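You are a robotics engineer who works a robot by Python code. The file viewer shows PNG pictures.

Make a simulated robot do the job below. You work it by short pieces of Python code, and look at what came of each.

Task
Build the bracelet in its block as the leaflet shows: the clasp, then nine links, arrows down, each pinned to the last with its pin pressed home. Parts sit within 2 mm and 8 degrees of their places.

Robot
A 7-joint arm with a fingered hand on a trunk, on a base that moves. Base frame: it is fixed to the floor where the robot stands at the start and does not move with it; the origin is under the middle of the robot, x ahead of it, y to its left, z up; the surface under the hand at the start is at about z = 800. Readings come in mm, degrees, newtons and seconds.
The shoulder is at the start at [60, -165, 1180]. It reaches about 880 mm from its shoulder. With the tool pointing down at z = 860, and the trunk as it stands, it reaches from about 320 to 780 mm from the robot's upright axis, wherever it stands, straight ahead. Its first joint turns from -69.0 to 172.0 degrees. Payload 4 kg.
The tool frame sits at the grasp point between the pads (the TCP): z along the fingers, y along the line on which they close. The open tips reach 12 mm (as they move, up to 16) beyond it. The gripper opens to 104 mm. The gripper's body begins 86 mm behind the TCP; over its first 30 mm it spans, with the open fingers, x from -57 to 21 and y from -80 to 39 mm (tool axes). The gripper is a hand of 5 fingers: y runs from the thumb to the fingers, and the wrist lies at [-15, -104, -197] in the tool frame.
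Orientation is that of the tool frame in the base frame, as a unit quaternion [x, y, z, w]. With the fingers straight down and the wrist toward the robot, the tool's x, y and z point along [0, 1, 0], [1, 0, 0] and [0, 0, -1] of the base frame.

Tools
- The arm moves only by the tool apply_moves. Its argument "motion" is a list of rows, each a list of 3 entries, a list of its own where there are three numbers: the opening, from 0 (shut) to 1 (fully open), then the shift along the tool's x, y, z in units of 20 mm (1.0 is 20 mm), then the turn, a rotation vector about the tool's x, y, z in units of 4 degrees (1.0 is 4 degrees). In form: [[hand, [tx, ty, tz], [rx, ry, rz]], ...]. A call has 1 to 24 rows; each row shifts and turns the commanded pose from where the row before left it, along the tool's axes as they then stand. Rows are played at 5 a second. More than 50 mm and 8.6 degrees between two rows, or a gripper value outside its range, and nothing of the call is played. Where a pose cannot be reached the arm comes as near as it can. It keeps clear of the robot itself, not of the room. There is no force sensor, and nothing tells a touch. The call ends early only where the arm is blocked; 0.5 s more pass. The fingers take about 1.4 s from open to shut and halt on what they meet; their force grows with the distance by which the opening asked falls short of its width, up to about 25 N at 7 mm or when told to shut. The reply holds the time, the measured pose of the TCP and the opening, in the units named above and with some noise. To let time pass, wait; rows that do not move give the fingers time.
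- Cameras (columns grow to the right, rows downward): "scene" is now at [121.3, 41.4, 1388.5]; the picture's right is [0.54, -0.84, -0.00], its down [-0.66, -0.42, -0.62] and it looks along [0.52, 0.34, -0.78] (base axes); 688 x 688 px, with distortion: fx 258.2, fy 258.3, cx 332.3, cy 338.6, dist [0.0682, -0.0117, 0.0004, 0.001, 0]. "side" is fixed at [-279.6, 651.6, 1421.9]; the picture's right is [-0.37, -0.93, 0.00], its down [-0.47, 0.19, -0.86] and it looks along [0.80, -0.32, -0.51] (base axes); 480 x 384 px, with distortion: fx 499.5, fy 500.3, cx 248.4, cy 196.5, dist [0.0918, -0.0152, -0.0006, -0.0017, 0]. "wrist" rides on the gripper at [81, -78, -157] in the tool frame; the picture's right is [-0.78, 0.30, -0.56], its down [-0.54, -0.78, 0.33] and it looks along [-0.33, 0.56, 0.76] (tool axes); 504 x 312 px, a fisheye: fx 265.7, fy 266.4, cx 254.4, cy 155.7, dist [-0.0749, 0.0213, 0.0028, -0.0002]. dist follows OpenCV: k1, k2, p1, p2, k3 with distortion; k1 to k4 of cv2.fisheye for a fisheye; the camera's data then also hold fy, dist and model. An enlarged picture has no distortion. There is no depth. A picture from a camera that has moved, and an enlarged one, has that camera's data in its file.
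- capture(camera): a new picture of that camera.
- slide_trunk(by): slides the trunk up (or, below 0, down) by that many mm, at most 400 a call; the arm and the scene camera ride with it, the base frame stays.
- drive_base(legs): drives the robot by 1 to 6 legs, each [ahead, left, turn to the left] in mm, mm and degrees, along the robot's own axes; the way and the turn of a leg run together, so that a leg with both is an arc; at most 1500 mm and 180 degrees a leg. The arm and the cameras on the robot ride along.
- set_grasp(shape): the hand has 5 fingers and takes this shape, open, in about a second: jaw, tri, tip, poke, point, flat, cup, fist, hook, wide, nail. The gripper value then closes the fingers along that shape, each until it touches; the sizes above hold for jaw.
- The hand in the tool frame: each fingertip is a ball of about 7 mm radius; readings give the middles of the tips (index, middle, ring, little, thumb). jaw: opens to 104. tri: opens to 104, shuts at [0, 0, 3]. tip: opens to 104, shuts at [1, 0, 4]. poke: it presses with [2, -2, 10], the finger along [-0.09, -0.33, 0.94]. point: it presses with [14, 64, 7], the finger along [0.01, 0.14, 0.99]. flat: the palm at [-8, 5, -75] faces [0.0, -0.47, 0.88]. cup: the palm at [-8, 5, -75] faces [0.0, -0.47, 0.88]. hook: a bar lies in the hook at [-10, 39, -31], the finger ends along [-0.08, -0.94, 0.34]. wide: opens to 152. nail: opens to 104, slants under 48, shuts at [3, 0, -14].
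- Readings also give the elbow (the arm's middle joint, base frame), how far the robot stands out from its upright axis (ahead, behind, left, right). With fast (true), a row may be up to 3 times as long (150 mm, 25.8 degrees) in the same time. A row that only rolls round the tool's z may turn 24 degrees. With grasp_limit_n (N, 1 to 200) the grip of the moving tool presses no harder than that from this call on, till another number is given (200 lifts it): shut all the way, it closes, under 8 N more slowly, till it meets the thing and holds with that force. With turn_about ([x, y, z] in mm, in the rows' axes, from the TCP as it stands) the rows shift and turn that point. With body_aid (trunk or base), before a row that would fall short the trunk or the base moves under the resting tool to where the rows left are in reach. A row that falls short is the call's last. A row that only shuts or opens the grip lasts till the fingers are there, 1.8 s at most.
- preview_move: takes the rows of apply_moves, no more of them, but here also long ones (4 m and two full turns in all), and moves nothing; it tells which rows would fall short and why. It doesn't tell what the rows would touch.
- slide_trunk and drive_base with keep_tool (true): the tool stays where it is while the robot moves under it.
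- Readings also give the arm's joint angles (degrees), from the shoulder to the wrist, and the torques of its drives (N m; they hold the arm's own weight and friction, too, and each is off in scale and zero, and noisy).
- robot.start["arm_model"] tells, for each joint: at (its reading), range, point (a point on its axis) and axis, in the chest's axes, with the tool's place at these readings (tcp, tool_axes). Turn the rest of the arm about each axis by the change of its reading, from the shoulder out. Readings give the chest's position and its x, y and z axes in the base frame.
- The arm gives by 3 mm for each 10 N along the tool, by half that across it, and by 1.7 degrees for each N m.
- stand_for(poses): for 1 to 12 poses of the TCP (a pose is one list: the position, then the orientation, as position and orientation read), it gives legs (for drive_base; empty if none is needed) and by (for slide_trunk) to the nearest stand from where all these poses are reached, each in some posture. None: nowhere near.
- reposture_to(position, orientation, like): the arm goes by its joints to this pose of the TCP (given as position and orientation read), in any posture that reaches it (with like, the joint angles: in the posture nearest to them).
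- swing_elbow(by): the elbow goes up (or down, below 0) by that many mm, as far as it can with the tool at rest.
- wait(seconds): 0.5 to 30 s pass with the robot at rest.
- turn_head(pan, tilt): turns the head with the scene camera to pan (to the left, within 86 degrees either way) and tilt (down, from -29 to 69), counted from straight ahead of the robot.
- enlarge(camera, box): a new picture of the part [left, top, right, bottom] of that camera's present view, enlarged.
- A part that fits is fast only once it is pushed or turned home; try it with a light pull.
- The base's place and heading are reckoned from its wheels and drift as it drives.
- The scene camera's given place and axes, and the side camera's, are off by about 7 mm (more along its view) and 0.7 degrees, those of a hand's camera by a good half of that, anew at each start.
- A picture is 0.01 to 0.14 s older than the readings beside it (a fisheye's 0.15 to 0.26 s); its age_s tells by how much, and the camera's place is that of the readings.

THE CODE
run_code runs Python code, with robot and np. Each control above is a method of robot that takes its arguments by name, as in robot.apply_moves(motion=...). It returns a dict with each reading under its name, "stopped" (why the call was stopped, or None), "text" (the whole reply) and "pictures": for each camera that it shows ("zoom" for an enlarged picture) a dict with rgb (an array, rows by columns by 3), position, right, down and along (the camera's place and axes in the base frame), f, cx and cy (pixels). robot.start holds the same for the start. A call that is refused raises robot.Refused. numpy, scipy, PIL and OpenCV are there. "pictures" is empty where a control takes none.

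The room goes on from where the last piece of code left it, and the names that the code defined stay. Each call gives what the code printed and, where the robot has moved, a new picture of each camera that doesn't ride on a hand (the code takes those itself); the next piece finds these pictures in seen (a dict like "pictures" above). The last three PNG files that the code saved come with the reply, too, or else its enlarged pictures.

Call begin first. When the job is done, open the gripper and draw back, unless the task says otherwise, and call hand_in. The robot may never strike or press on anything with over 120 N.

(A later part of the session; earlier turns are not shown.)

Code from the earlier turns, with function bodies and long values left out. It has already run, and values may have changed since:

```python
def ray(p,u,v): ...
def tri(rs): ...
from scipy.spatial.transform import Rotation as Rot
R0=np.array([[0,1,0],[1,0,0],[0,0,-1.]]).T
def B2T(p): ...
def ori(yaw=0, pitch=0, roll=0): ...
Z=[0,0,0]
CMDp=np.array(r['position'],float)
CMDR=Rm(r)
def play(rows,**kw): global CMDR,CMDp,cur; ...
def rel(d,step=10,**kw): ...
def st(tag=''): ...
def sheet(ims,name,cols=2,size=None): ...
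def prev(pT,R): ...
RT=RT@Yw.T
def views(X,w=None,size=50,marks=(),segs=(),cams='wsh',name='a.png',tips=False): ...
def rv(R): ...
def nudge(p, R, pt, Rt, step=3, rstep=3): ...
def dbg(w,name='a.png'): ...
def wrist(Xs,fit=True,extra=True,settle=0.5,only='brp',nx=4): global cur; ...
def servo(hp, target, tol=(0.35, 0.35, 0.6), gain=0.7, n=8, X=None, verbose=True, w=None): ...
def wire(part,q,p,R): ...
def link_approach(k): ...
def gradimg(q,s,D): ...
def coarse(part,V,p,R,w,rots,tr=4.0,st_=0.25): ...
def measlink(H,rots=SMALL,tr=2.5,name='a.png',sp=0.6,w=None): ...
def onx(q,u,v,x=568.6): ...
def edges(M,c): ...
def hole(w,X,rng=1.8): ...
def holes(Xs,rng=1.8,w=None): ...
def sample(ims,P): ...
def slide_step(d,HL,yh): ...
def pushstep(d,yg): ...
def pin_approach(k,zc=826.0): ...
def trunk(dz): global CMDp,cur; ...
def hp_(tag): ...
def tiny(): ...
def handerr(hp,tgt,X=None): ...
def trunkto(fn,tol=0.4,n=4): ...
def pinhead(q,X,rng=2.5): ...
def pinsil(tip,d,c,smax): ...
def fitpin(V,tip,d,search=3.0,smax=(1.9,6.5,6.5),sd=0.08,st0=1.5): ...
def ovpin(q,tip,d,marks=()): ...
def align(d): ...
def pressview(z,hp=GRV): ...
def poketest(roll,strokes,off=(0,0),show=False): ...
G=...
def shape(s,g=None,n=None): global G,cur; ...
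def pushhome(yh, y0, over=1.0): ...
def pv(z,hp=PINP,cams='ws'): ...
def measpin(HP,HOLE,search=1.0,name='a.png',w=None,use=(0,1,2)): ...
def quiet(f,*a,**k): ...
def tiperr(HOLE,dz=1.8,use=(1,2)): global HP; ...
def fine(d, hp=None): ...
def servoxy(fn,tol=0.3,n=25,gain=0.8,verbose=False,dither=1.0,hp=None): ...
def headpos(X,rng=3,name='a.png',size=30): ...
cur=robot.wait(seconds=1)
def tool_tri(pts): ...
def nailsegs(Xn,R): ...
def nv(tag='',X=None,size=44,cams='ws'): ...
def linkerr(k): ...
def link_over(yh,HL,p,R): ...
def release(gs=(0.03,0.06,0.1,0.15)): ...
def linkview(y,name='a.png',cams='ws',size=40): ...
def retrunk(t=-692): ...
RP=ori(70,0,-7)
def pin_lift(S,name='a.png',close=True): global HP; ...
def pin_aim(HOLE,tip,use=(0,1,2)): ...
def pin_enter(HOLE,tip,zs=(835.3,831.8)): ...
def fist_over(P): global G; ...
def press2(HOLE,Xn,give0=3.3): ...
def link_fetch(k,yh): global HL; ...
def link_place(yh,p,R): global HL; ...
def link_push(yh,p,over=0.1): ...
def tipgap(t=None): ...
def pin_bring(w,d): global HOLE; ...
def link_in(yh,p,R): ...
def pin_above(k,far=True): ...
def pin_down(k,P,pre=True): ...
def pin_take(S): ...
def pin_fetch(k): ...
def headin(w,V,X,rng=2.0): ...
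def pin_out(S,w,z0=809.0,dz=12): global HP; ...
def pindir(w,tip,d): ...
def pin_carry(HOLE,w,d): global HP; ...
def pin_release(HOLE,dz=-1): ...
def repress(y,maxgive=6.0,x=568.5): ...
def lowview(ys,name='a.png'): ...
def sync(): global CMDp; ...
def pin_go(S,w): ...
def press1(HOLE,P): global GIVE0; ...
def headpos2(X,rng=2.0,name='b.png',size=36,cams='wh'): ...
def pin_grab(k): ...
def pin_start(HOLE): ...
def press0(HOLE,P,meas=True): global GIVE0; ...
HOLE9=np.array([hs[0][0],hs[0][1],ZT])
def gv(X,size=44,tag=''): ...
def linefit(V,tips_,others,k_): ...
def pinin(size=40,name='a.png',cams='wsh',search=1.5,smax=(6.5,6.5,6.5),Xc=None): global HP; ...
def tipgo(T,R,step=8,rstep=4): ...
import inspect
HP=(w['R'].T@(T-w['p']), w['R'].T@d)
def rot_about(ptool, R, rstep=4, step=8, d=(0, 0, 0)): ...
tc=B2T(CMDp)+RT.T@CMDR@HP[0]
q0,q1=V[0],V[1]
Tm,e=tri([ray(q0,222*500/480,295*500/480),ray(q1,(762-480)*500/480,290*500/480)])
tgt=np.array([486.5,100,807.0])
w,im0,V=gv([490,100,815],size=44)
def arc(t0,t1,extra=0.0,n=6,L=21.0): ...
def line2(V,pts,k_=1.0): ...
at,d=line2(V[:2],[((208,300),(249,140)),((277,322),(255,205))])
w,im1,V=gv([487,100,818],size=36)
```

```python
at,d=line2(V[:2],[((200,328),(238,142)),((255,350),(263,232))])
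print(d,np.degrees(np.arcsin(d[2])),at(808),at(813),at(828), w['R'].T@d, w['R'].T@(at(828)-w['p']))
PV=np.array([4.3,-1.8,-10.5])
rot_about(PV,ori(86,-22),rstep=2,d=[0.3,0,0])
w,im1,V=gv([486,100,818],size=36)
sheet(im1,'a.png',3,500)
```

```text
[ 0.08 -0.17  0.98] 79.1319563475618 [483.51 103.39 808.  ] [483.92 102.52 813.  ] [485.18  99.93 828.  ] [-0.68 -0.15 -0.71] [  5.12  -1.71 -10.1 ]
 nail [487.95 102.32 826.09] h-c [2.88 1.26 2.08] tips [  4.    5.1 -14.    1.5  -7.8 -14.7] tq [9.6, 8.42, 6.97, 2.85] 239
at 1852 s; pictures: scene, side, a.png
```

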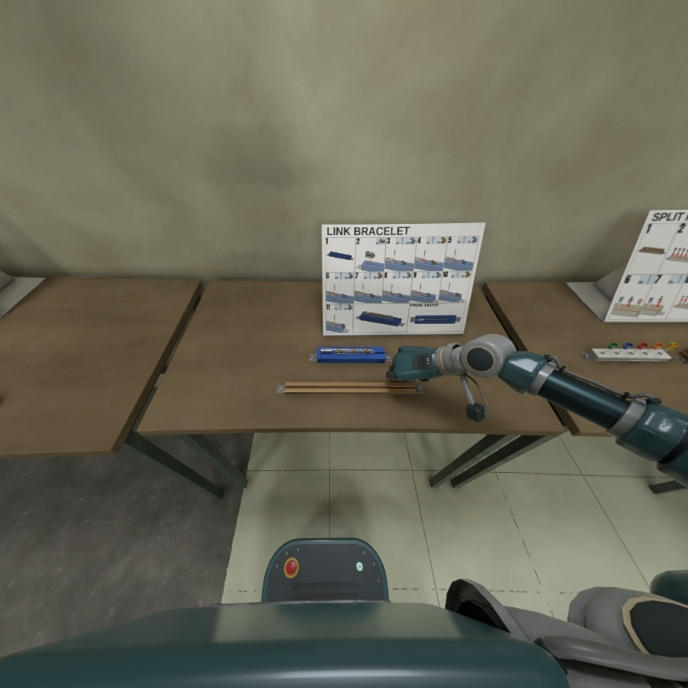

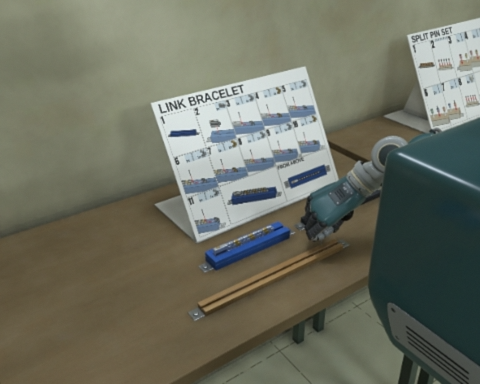

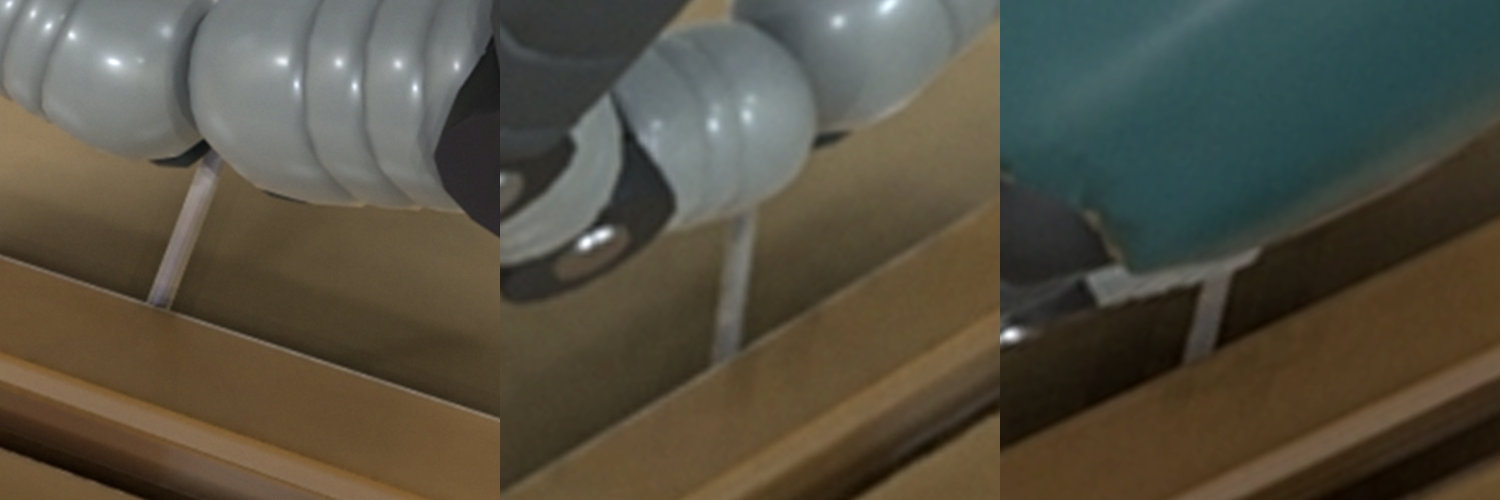

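```python
at,d=line2(V,[((158,303),(210,165)),((225,358),(243,215)),((197,358),(217,280))])
print(d,np.degrees(np.arcsin(d[2])),at(808),at(813),at(828), w['R'].T@d, w['R'].T@(at(828)-w['p']))
rel([12,0,0],step=3); rel([6,0,10],step=3)
w,im1,V=gv([503,103,826],size=36)
sheet(im1,'a.png',3,500)
```

```text
[ 0.11 -0.27  0.96] 72.90156603014692 [482.22 107.43 808.  ] [482.78 105.99 813.  ] [484.43 101.69 828.  ] [-0.48 -0.26 -0.84] [  5.38  -1.84 -10.69]
 nail [504.68 102.44 836.91] h-c [1.62 1.38 2.91] tips [  4.    5.1 -14.    1.5  -7.8 -14.7] tq [9.67, 8.28, 7.16, 2.54] 237
at 1855 s; pictures: scene, side, a.png
```

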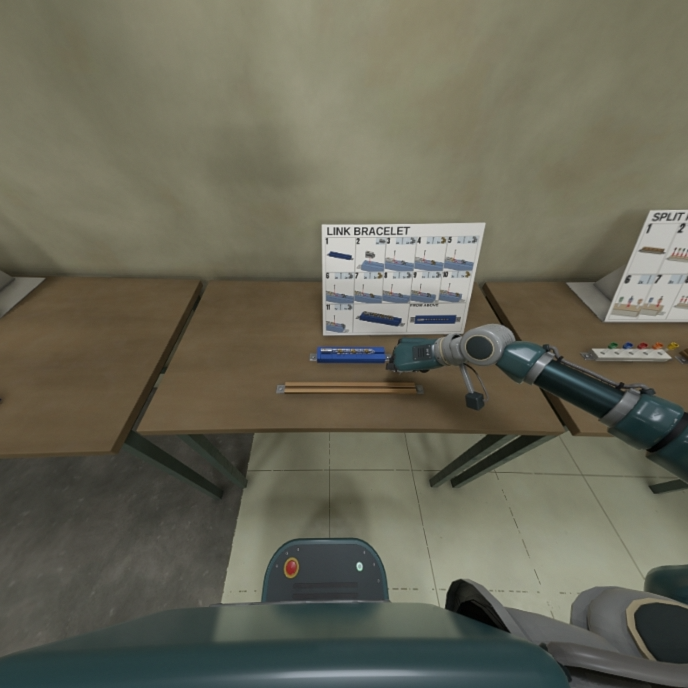

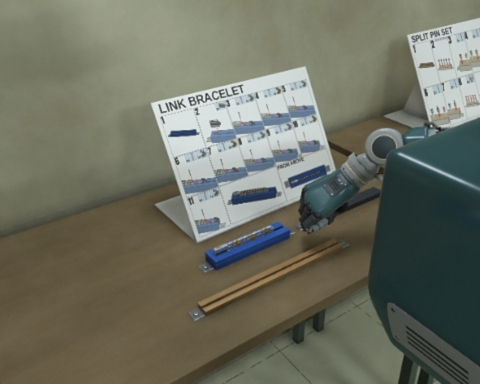

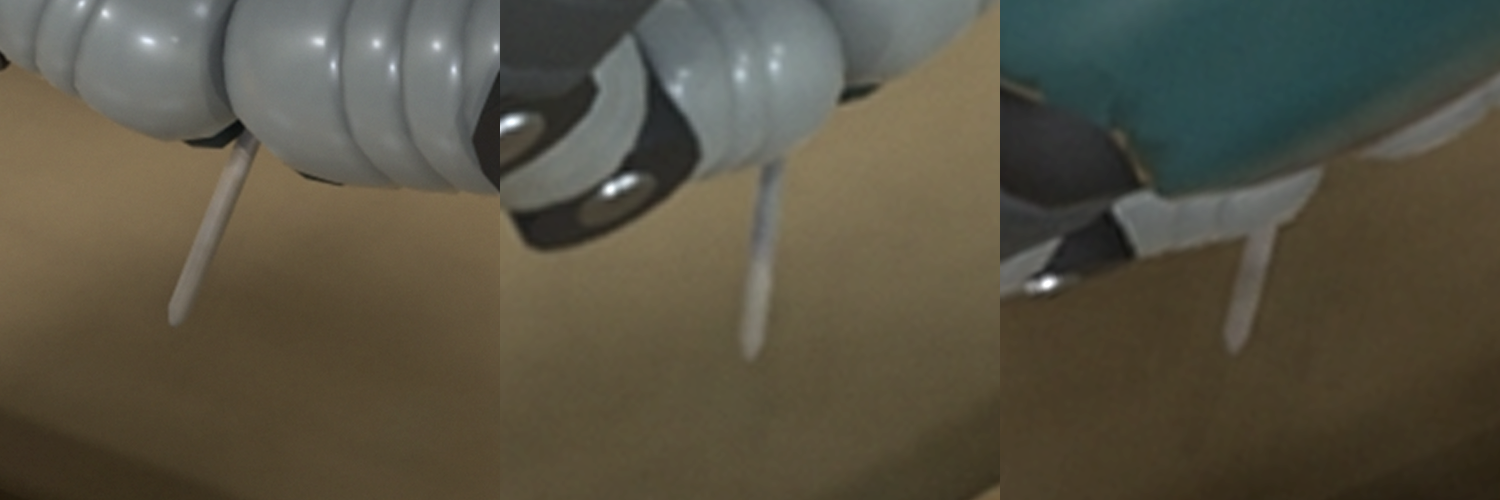

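```python
T,d,e,res=linefit(V,[(173,326),(250,362),(232,355)],[(247,142),(271,168),(263,232)],1.0)
print(T,d,e,res)
HP=(w['R'].T@(T-w['p']), w['R'].T@d); print(HP, HP[0]+21.5*HP[1])
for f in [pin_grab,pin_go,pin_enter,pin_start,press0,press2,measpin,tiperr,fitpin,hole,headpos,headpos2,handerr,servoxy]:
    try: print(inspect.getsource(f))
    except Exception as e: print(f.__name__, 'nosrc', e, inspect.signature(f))
```

```text
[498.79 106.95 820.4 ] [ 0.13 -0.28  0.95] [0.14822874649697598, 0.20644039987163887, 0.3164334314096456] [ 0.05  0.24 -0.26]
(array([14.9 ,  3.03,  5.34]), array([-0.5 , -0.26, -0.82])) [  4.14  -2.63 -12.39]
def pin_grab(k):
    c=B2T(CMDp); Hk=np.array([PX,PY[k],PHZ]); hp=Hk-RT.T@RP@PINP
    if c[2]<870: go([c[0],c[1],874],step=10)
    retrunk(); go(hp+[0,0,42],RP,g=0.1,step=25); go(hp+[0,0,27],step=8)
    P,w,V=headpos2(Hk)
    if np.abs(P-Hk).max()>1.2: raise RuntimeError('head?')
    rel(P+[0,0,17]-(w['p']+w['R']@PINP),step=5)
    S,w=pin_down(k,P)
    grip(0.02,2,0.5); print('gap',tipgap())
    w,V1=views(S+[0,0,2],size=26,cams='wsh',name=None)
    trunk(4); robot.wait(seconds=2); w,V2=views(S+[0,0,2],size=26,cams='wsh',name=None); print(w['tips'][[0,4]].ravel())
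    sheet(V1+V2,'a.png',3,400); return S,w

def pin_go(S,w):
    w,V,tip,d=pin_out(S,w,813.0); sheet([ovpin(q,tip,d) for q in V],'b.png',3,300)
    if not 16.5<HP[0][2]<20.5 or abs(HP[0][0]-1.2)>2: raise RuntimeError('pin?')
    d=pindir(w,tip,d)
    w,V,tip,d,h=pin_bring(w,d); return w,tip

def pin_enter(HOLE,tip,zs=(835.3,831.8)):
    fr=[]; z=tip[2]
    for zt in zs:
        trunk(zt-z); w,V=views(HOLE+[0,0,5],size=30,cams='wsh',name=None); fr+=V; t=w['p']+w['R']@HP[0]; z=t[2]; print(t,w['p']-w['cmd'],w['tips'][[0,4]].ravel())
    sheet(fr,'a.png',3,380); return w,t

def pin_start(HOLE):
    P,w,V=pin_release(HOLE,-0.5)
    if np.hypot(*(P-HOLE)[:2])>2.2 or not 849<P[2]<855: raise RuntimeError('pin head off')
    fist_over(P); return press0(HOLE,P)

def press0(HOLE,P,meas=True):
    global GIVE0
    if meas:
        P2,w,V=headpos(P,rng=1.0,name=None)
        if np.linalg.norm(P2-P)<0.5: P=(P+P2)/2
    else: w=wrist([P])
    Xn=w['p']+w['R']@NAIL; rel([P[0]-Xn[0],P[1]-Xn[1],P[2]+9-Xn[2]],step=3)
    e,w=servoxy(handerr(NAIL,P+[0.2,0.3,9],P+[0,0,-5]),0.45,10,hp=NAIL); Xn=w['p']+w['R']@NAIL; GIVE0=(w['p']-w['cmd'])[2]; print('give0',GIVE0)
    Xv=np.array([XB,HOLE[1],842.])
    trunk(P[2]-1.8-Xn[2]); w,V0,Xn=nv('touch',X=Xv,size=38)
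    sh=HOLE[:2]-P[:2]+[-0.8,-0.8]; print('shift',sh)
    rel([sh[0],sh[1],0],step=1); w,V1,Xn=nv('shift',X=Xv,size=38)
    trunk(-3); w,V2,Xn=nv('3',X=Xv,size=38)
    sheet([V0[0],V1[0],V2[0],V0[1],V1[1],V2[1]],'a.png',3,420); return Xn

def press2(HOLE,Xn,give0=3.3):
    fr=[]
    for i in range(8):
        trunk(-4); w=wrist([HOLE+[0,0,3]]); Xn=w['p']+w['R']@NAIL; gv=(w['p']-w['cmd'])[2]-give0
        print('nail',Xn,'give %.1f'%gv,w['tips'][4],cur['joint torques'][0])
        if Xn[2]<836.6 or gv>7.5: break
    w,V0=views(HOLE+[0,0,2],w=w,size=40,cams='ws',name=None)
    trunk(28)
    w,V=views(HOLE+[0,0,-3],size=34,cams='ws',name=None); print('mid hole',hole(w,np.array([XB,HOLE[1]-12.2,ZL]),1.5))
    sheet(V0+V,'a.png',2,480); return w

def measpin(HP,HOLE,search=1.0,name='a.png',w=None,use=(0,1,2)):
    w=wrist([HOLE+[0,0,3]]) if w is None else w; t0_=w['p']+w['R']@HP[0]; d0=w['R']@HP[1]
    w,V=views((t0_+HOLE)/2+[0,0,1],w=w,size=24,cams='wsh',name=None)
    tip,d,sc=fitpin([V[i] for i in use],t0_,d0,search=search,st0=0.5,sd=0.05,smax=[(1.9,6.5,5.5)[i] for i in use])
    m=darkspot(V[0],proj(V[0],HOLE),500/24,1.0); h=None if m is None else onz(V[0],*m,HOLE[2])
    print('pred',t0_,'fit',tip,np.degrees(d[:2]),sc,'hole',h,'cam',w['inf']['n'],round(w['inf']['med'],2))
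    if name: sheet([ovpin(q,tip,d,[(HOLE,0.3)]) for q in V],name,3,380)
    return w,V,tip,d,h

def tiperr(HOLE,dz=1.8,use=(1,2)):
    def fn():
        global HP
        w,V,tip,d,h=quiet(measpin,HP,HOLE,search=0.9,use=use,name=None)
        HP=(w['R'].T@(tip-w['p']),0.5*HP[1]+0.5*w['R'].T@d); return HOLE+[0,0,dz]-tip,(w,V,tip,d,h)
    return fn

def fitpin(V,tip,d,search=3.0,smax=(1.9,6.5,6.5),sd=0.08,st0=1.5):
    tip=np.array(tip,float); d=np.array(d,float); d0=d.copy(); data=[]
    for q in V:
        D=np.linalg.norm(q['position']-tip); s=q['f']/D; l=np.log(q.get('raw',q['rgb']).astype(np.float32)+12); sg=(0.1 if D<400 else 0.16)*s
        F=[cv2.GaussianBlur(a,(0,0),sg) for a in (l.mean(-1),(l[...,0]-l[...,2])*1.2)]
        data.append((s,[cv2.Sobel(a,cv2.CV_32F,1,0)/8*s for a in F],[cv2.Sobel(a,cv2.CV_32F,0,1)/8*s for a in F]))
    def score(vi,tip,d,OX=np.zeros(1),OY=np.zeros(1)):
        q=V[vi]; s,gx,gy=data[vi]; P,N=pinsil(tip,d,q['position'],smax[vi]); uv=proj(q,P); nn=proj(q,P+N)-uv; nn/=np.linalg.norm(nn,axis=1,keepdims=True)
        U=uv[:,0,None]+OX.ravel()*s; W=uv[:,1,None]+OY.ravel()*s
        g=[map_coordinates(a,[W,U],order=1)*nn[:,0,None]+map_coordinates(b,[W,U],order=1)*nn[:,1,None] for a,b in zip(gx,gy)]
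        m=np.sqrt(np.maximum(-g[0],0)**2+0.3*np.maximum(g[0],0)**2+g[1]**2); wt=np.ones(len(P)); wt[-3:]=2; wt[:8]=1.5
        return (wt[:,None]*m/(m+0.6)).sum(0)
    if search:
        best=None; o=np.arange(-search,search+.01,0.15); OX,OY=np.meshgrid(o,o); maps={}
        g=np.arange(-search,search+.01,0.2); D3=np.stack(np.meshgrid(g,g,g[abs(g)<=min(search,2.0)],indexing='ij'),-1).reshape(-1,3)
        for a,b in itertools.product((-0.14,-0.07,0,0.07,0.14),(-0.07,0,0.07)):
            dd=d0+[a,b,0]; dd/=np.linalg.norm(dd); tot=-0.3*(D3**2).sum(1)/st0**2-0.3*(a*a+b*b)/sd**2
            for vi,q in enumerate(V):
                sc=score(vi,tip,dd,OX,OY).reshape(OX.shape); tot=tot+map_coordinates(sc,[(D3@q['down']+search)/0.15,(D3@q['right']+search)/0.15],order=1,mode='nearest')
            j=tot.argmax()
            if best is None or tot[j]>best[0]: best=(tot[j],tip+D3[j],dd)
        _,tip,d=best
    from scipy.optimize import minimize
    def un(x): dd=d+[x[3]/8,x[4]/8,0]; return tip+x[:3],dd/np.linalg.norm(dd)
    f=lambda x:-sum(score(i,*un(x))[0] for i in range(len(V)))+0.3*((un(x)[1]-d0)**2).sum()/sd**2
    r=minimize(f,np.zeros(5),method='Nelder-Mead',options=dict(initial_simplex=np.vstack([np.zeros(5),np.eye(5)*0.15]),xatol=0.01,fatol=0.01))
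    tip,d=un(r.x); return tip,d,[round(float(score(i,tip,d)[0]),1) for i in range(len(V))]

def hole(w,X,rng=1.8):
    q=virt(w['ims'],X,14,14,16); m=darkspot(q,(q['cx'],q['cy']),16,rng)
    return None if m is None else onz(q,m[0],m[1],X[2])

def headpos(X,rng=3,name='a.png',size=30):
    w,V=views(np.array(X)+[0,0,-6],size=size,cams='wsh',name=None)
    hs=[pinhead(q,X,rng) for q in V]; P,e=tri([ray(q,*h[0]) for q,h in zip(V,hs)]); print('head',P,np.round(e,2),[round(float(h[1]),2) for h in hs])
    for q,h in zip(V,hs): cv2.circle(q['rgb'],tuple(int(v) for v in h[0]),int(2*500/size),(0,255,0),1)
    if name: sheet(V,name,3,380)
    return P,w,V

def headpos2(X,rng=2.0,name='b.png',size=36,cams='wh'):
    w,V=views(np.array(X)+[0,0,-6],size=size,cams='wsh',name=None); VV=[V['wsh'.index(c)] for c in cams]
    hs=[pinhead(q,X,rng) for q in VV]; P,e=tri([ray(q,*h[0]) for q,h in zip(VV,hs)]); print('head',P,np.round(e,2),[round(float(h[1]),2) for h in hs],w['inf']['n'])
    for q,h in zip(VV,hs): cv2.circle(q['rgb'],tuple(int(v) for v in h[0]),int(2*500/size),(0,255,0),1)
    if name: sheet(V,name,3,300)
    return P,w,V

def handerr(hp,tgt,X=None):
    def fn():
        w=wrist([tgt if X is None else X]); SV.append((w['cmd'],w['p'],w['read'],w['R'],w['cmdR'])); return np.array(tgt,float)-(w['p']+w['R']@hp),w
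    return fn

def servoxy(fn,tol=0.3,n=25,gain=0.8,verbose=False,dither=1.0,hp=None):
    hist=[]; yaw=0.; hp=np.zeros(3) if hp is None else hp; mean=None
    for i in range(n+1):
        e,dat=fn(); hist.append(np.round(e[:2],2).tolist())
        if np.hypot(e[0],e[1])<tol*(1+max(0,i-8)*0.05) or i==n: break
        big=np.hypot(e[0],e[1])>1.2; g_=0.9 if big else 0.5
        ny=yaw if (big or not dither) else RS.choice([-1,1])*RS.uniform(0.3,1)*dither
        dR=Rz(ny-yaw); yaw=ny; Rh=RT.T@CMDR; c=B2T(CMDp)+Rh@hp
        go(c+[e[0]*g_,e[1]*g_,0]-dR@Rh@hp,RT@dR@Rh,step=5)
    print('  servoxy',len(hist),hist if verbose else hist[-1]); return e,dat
at 1855 s; pictures: none, as the robot has not moved
```

```python
def upR(yaw,dt):
    # hand orientation with tool-direction dt (tip->head) pointing up, with heading yaw
    R=RT.T@ori(yaw,-30); a=R@dt; a/=np.linalg.norm(a); ax=np.cross(a,[0,0,1.]); an=np.arcsin(np.linalg.norm(ax))
    return RT@Rot.from_rotvec(ax/np.linalg.norm(ax)*an).as_matrix()@R
print(Rot.from_matrix((RT@R0).T@RP).as_euler('ZYX',degrees=True))
for yaw in (30,45,60,75,90):
    R=upR(yaw,HP[1]); print(yaw,prev(HOLE9+[0,0,2]-RT.T@R@HP[0],R)[:260].replace('\n',' '))
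R=upR(70,HP[1])
tipgo([512,110,826],R,step=6,rstep=3)
tipgo([515,178,826],R,step=12)
st()
w,V,im=pinin(size=36)
```

```text
[-70.   0.  -7.]
30 every row is in reach fingertips at the last pose, as now bent (base frame): [[512.0, 317.0, 864.0], [508.0, 325.0, 903.0], [516.0, 318.0, 919.0], [522.0, 315.0, 929.0], [505.0, 309.0, 869.0]]
45 every row is in reach fingertips at the last pose, as now bent (base frame): [[511.0, 318.0, 864.0], [504.0, 324.0, 903.0], [514.0, 320.0, 919.0], [520.0, 318.0, 929.0], [506.0, 308.0, 869.0]]
60 every row is in reach fingertips at the last pose, as now bent (base frame): [[509.0, 319.0, 864.0], [501.0, 323.0, 903.0], [511.0, 321.0, 919.0], [518.0, 321.0, 929.0], [507.0, 308.0, 869.0]]
75 every row is in reach fingertips at the last pose, as now bent (base frame): [[507.0, 319.0, 864.0], [498.0, 321.0, 903.0], [509.0, 322.0, 919.0], [515.0, 324.0, 929.0], [509.0, 308.0, 869.0]]
90 every row is in reach fingertips at the last pose, as now bent (base frame): [[506.0, 318.0, 864.0], [496.0, 318.0, 903.0], [506.0, 322.0, 919.0], [512.0, 325.0, 929.0], [510.0, 308.0, 869.0]]
 T [523.43 176.04 843.  ] err [-1.03  1.18  4.34] [ 0.63 -0.01  0.23] w 0.2 tips [4.0, 5.1, -14.0] [1.5, -7.8, -14.7] elb [ 252. -119. 1037.]
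pred tip [514.97 178.36 828.77] dir [-0.   -0.01  1.  ] [  4.    5.1 -14.    1.5  -7.8 -14.7] 174
at 1860 s; pictures: scene, side, a.png
```

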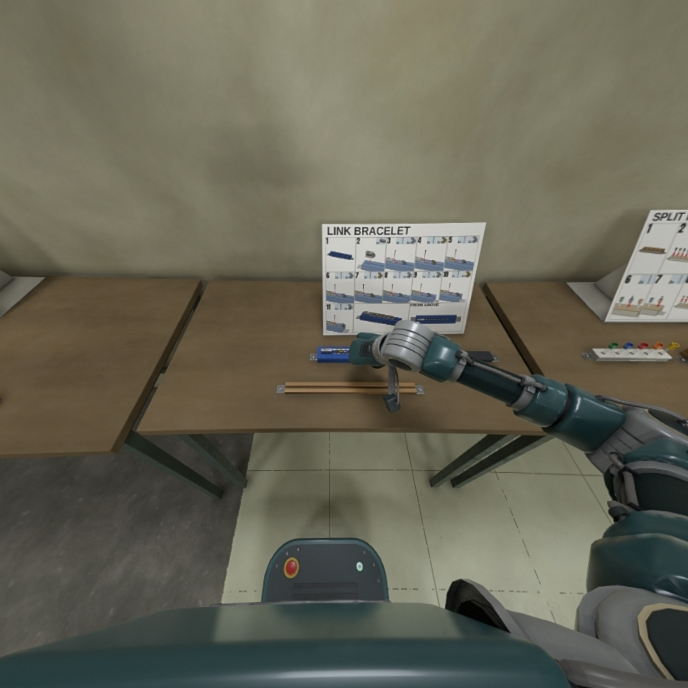

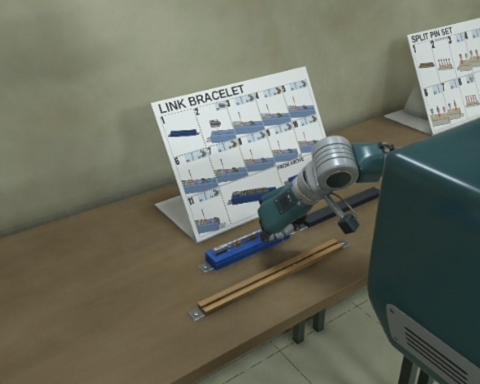

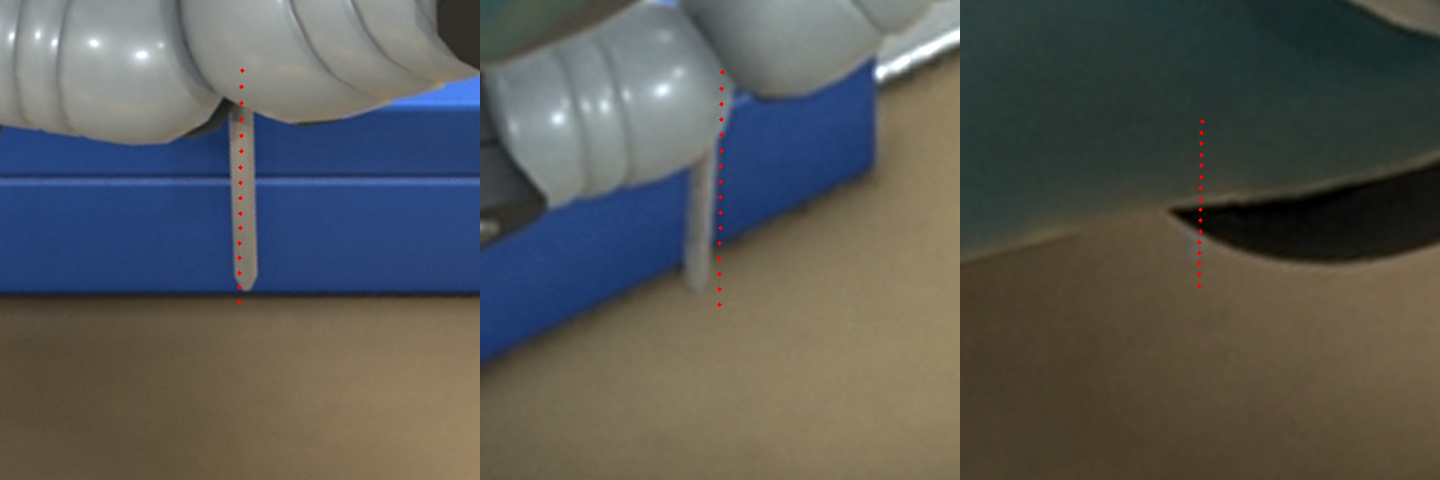

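```python
R=upR(95,HP[1]); tipgo([515,178,828],R,step=6,rstep=4); st()
w,V,im=pinin(size=30,name=None)
t0=w['p']+w['R']@HP[0]; d0=w['R']@HP[1]
tip,d,sc=fitpin(V,t0,d0,search=2.5,smax=(12,9,4)); print(tip,np.degrees(d[:2]),sc)
sheet([ovpin(q,tip,d) for q in V],'a.png',3,500)
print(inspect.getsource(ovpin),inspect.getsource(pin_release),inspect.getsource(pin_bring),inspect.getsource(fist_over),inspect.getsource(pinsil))
```

```text
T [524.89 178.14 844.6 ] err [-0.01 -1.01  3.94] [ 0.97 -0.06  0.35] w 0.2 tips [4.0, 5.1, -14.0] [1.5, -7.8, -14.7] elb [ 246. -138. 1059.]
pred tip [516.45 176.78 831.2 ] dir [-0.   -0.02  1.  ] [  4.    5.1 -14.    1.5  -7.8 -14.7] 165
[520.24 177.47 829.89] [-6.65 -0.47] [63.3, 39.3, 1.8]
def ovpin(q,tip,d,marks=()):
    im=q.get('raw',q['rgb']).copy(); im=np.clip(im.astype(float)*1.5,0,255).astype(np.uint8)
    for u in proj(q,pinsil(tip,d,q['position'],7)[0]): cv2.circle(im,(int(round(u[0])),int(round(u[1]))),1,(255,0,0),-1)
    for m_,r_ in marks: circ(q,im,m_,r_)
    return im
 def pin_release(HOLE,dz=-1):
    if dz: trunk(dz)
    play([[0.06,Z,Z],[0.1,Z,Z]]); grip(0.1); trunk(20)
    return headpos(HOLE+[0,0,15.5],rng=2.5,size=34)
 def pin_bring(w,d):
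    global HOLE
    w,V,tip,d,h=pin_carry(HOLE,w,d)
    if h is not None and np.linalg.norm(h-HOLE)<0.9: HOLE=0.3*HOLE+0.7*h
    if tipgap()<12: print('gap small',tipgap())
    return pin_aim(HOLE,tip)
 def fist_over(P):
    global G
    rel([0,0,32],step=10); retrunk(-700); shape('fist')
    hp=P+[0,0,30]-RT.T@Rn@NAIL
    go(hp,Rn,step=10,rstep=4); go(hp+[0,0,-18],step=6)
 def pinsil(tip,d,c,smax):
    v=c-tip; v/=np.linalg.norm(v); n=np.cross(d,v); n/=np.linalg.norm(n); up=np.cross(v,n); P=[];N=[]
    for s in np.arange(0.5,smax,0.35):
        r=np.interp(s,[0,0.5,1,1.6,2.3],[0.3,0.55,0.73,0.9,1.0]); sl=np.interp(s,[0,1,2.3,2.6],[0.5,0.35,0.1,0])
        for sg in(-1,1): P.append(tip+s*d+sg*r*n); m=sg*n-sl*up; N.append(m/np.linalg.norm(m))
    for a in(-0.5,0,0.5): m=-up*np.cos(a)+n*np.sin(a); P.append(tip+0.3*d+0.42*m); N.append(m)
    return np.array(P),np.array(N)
at 1862 s; pictures: scene, side, a.png
```

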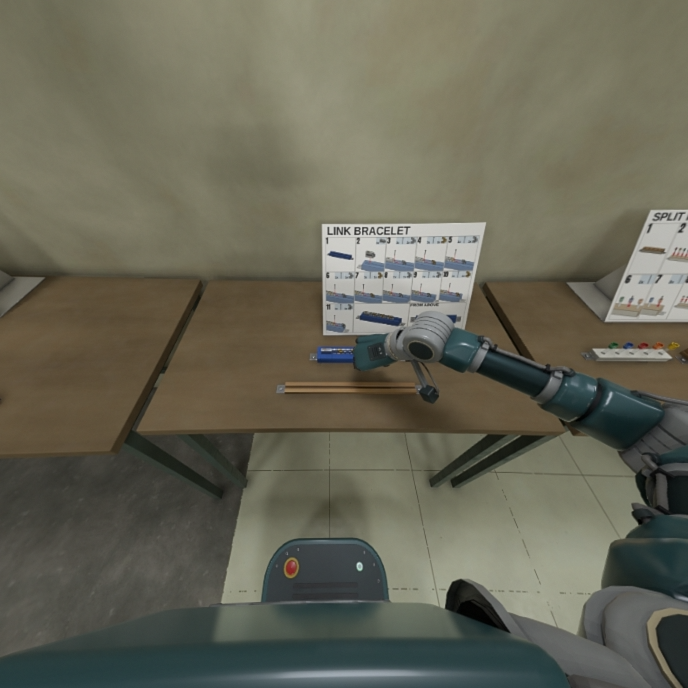

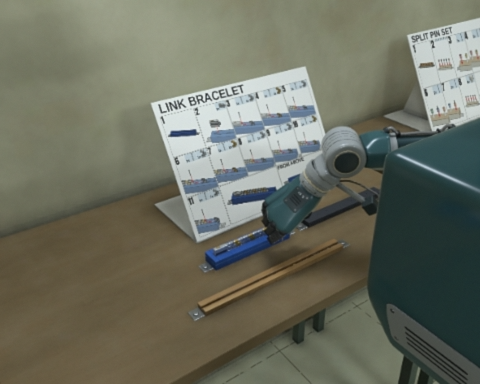

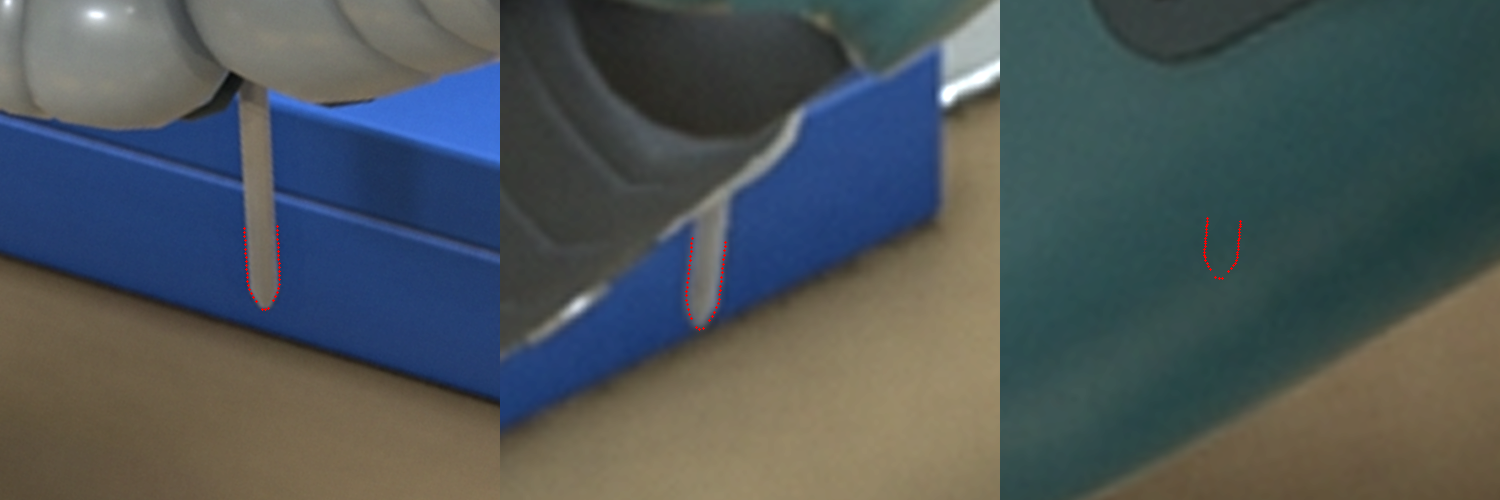

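```python
def mp(size=30,search=1.5,smax=(12,8),name='a.png',Xc=None,marks=(),upd=True):
    global HP
    c=B2T(CMDp)+RT.T@CMDR@HP[0]; w=wrist([c+[0,0,3]]); t0=w['p']+w['R']@HP[0]; d0=w['R']@HP[1]
    w,V=views(t0+4*d0 if Xc is None else Xc,w=w,size=size,cams='ws',name=None)
    tip,d,sc=fitpin(V,t0,d0,search=search,smax=smax)
    hp=(w['R'].T@(tip-w['p']),w['R'].T@d)
    print('tip',tip,'tilt',np.degrees(d[:2]),sc,'HP',hp[0],hp[1],'n',w['inf']['n'],'h-c',w['p']-w['cmd'],w['tips'][[0,4]].ravel())
    if upd: HP=hp
    if name: sheet([ovpin(q,tip,d,marks) for q in V],name,2,500)
    return w,V,tip,d
HP=(w['R'].T@(tip-w['p']),w['R'].T@d); print(HP)
for i in range(3):
    robot.wait(seconds=3); w,V,tip,d=mp()
```

```text
(array([12.25,  3.71,  8.35]), array([-0.4 , -0.24, -0.88]))
tip [520.38 177.57 829.87] tilt [-7.92 -1.  ] [63.2, 36.7] HP [12.2   3.78  8.46] [-0.38 -0.25 -0.89] n 166 h-c [ 1.46 -1.34  3.31] [  4.    5.1 -14.    1.5  -7.8 -14.7]
tip [520.42 177.56 829.86] tilt [-7.99 -1.06] [63.1, 36.7] HP [12.16  3.76  8.46] [-0.38 -0.25 -0.89] n 165 h-c [ 1.47 -1.33  3.27] [  4.    5.1 -14.    1.5  -7.8 -14.7]
tip [520.4  177.57 829.87] tilt [-7.91 -0.97] [63.1, 36.9] HP [12.19  3.78  8.47] [-0.38 -0.25 -0.89] n 167 h-c [ 1.47 -1.34  3.3 ] [  4.    5.1 -14.    1.5  -7.8 -14.7]
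at 1873 s; pictures: scene, side, a.png
```

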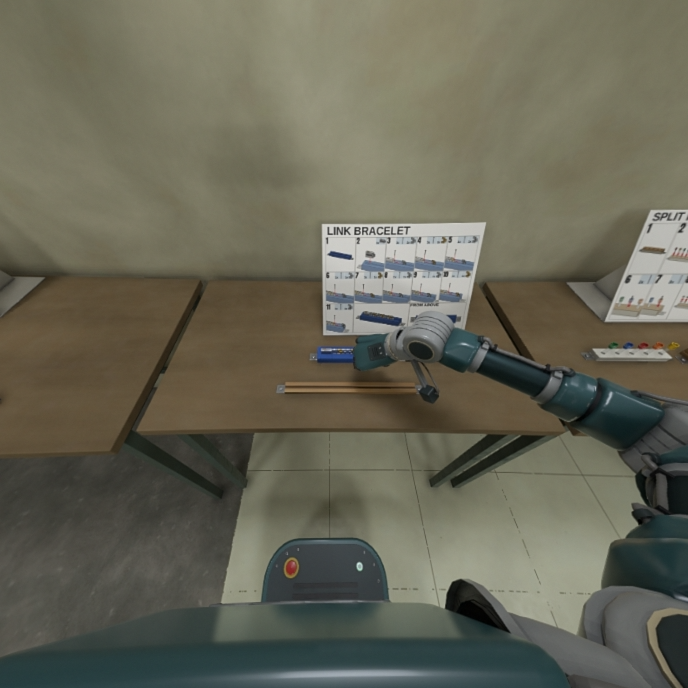

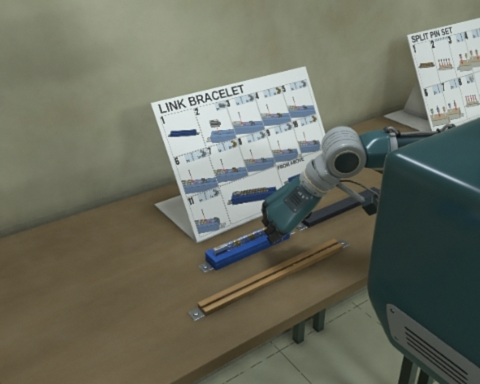

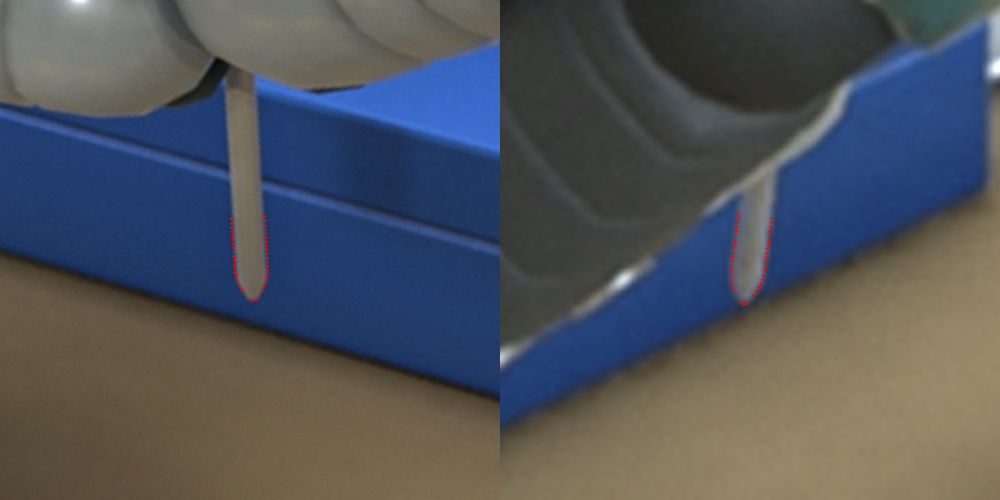

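```python
R=upR(92,HP[1]); tipgo([520,178,830],R,step=6,rstep=2)
w,V,tip,d=mp(search=2.0)
tipgo([520,178,843],R,step=4)
w,V,tip,d=mp(search=2.0)
w2,V2=views(tip,w=w,size=30,cams='h',name='b.png')
```

```text
tip [521.2  177.09 832.24] tilt [-0.82 -0.62] [63.0, 37.8] HP [12.1   3.78  8.57] [-0.37 -0.25 -0.89] n 162 h-c [ 1.04 -0.97  2.32] [  4.    5.1 -14.    1.5  -7.8 -14.7]
tip [520.31 177.2  845.38] tilt [-1.26 -0.84] [63.1, 36.5] HP [12.06  3.81  8.74] [-0.36 -0.25 -0.9 ] n 211 h-c [ 0.18 -0.87  2.53] [  4.    5.1 -14.    1.5  -7.8 -14.7]
at 1876 s; pictures: scene, side, a.png, b.png
```

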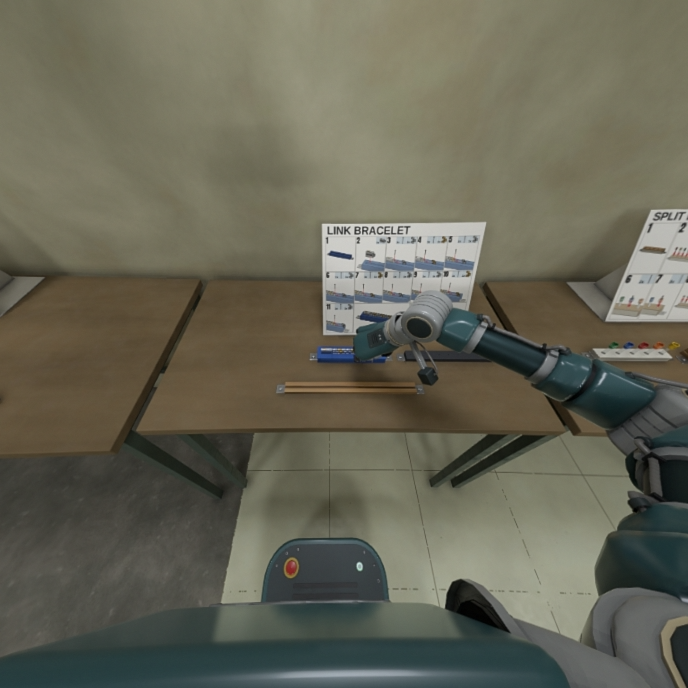

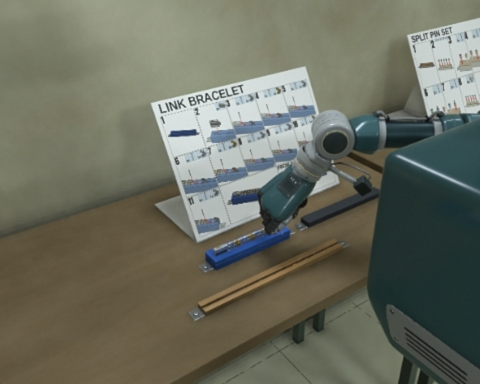

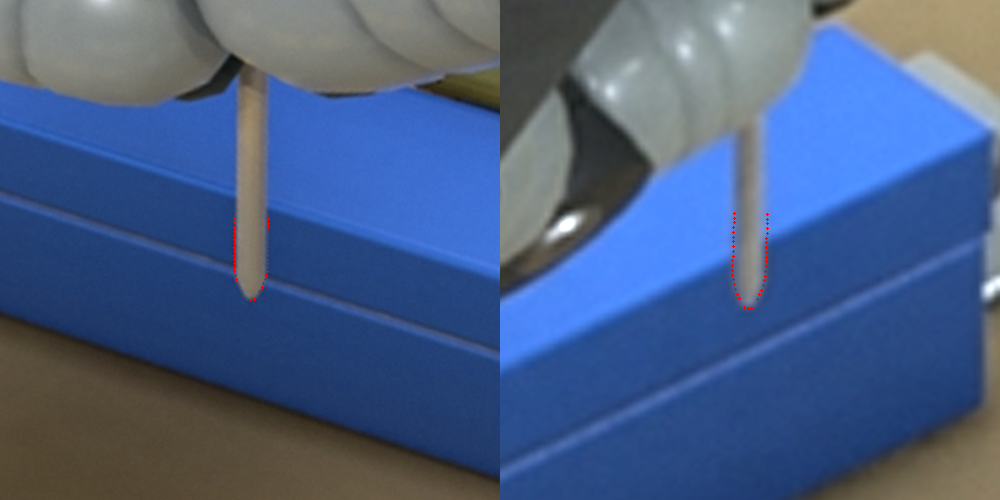

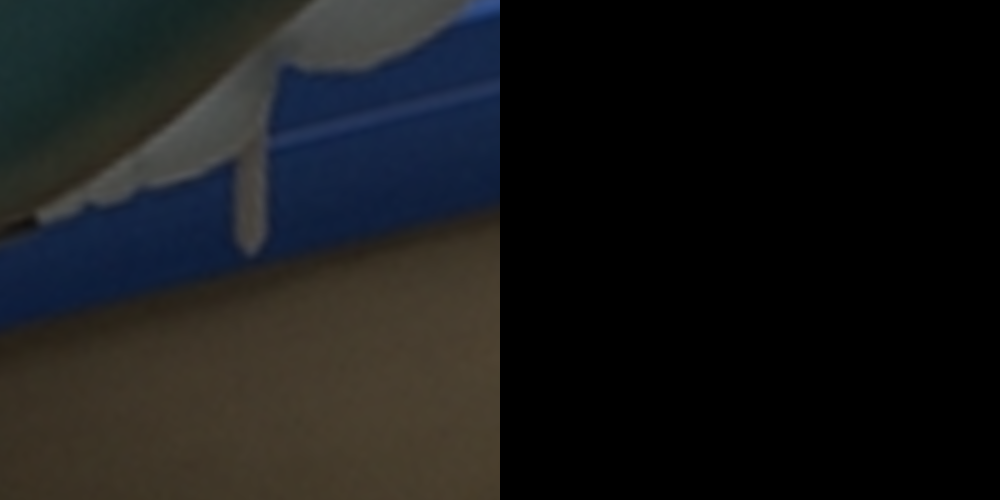

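```python
HOLE=np.array(HOLE9,float); print(HOLE)
R=upR(92,HP[1]); 
tipgo([HOLE[0]-0.3,HOLE[1]+0.8,841.5],R,step=6)
w,V,tip,d,h=measpin(HP,HOLE,search=1.5)
print(w['p']-w['cmd'],cur['trunk travel left (down, up)'])
sheet([ovpin(q,tip,d,[(HOLE,0.3)]) for q in V],'a.png',3,560)
```

```text
[568.32 177.88 837.35]
pred [569.1  177.93 844.29] fit [569.37 178.01 844.04] [-1.08  0.17] [13.7, 21.9, 20.5] hole [568.37 177.54 837.35] cam 252 0.37
[ 1.04 -0.85  2.81] [-677.0, 233.0]
at 1879 s; pictures: scene, side, a.png
```

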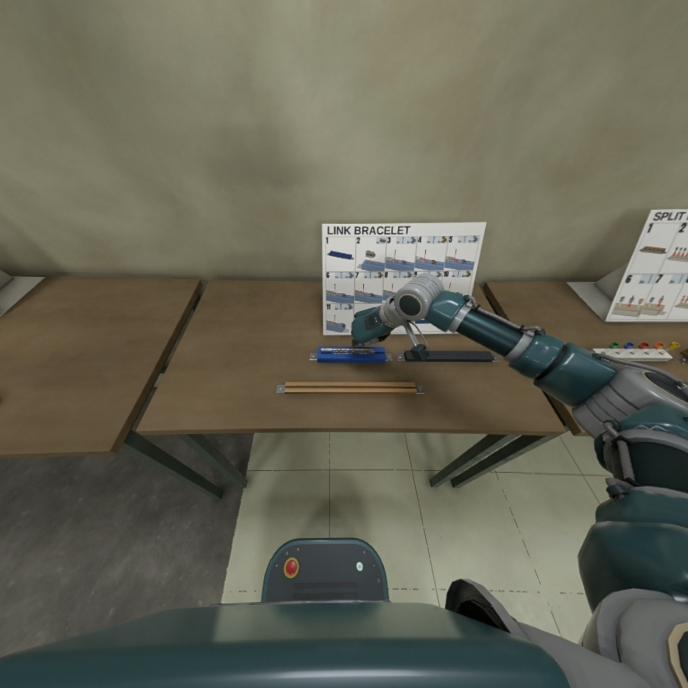

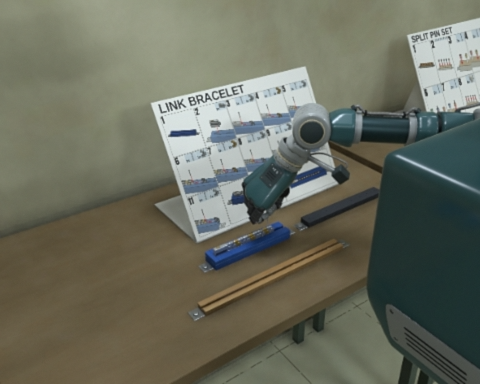

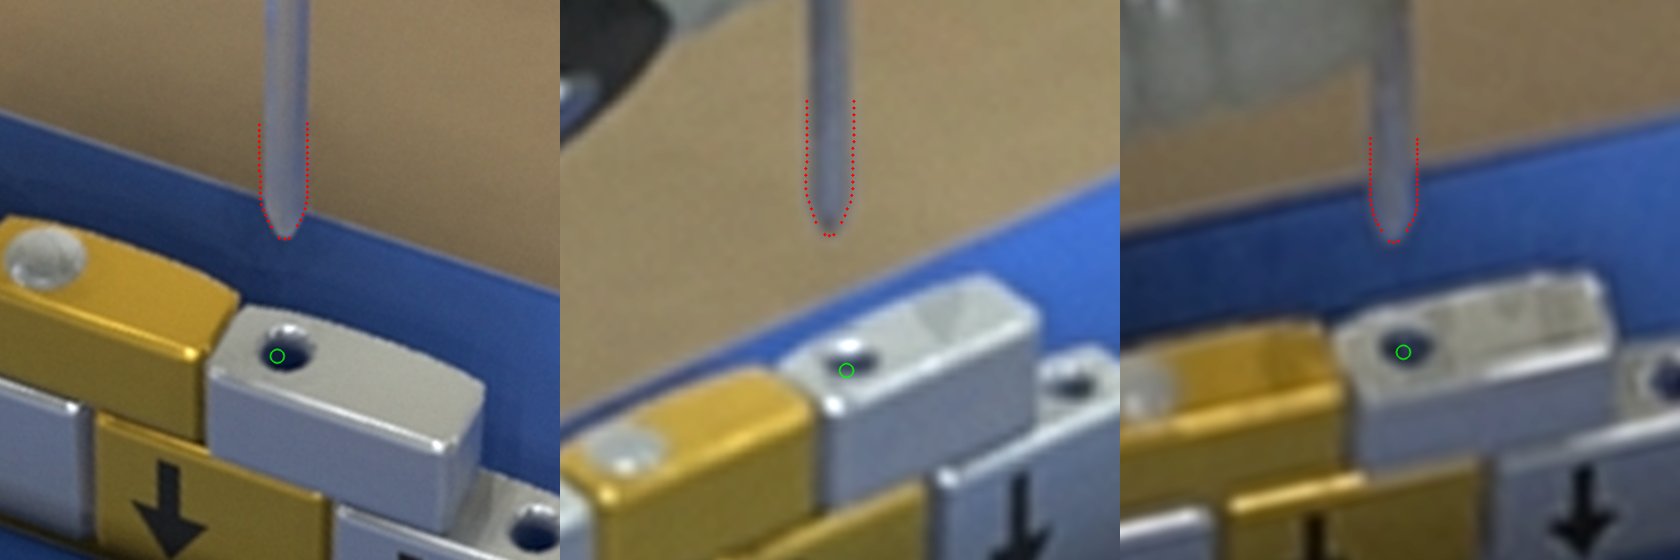

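```python
k_=500/560
Hh,e=tri([ray(q,u*k_,v*k_) for q,(u,v) in zip(V,[(287,347),(289,356),(287,346)])]); print(Hh,e)
HP=(w['R'].T@(tip-w['p']),0.5*HP[1]+0.5*w['R'].T@d)
HOLE=np.array([Hh[0],Hh[1],Hh[2]])
rel([HOLE[0]-tip[0],HOLE[1]-tip[1],0],step=1)
trunk(HOLE[2]+2.0-tip[2])
e,(w,V,tip,d,h)=servoxy(tiperr(HOLE,2.0,use=(0,1,2)),0.2,14,hp=HP[0],verbose=True)
print(tip,np.degrees(d[:2]),h,HP)
sheet([ovpin(q,tip,d,[(HOLE,0.3)]) for q in V],'a.png',3,560)
```

```text
[568.49 177.59 837.75] [0.13116449579416584, 0.0852882561705735, 0.20861177254894273]
  servoxy 15 [[-0.92, -0.4], [-0.04, -0.69], [-0.49, 0.5], [-0.46, -0.77], [0.66, 0.34], [0.54, 0.2], [-0.35, 0.05], [-0.29, 0.09], [0.6, 0.04], [0.53, -0.07], [0.7, -0.08], [-0.36, -0.43], [-0.42, -0.29], [-0.45, -0.28], [-0.79, 0.59]]
[569.28 176.99 840.06] [-3.18  3.19] [568.09 177.33 837.75] (array([11.49,  3.77,  9.15]), array([-0.33, -0.2 , -0.92]))
at 1894 s; pictures: scene, side, a.png
```

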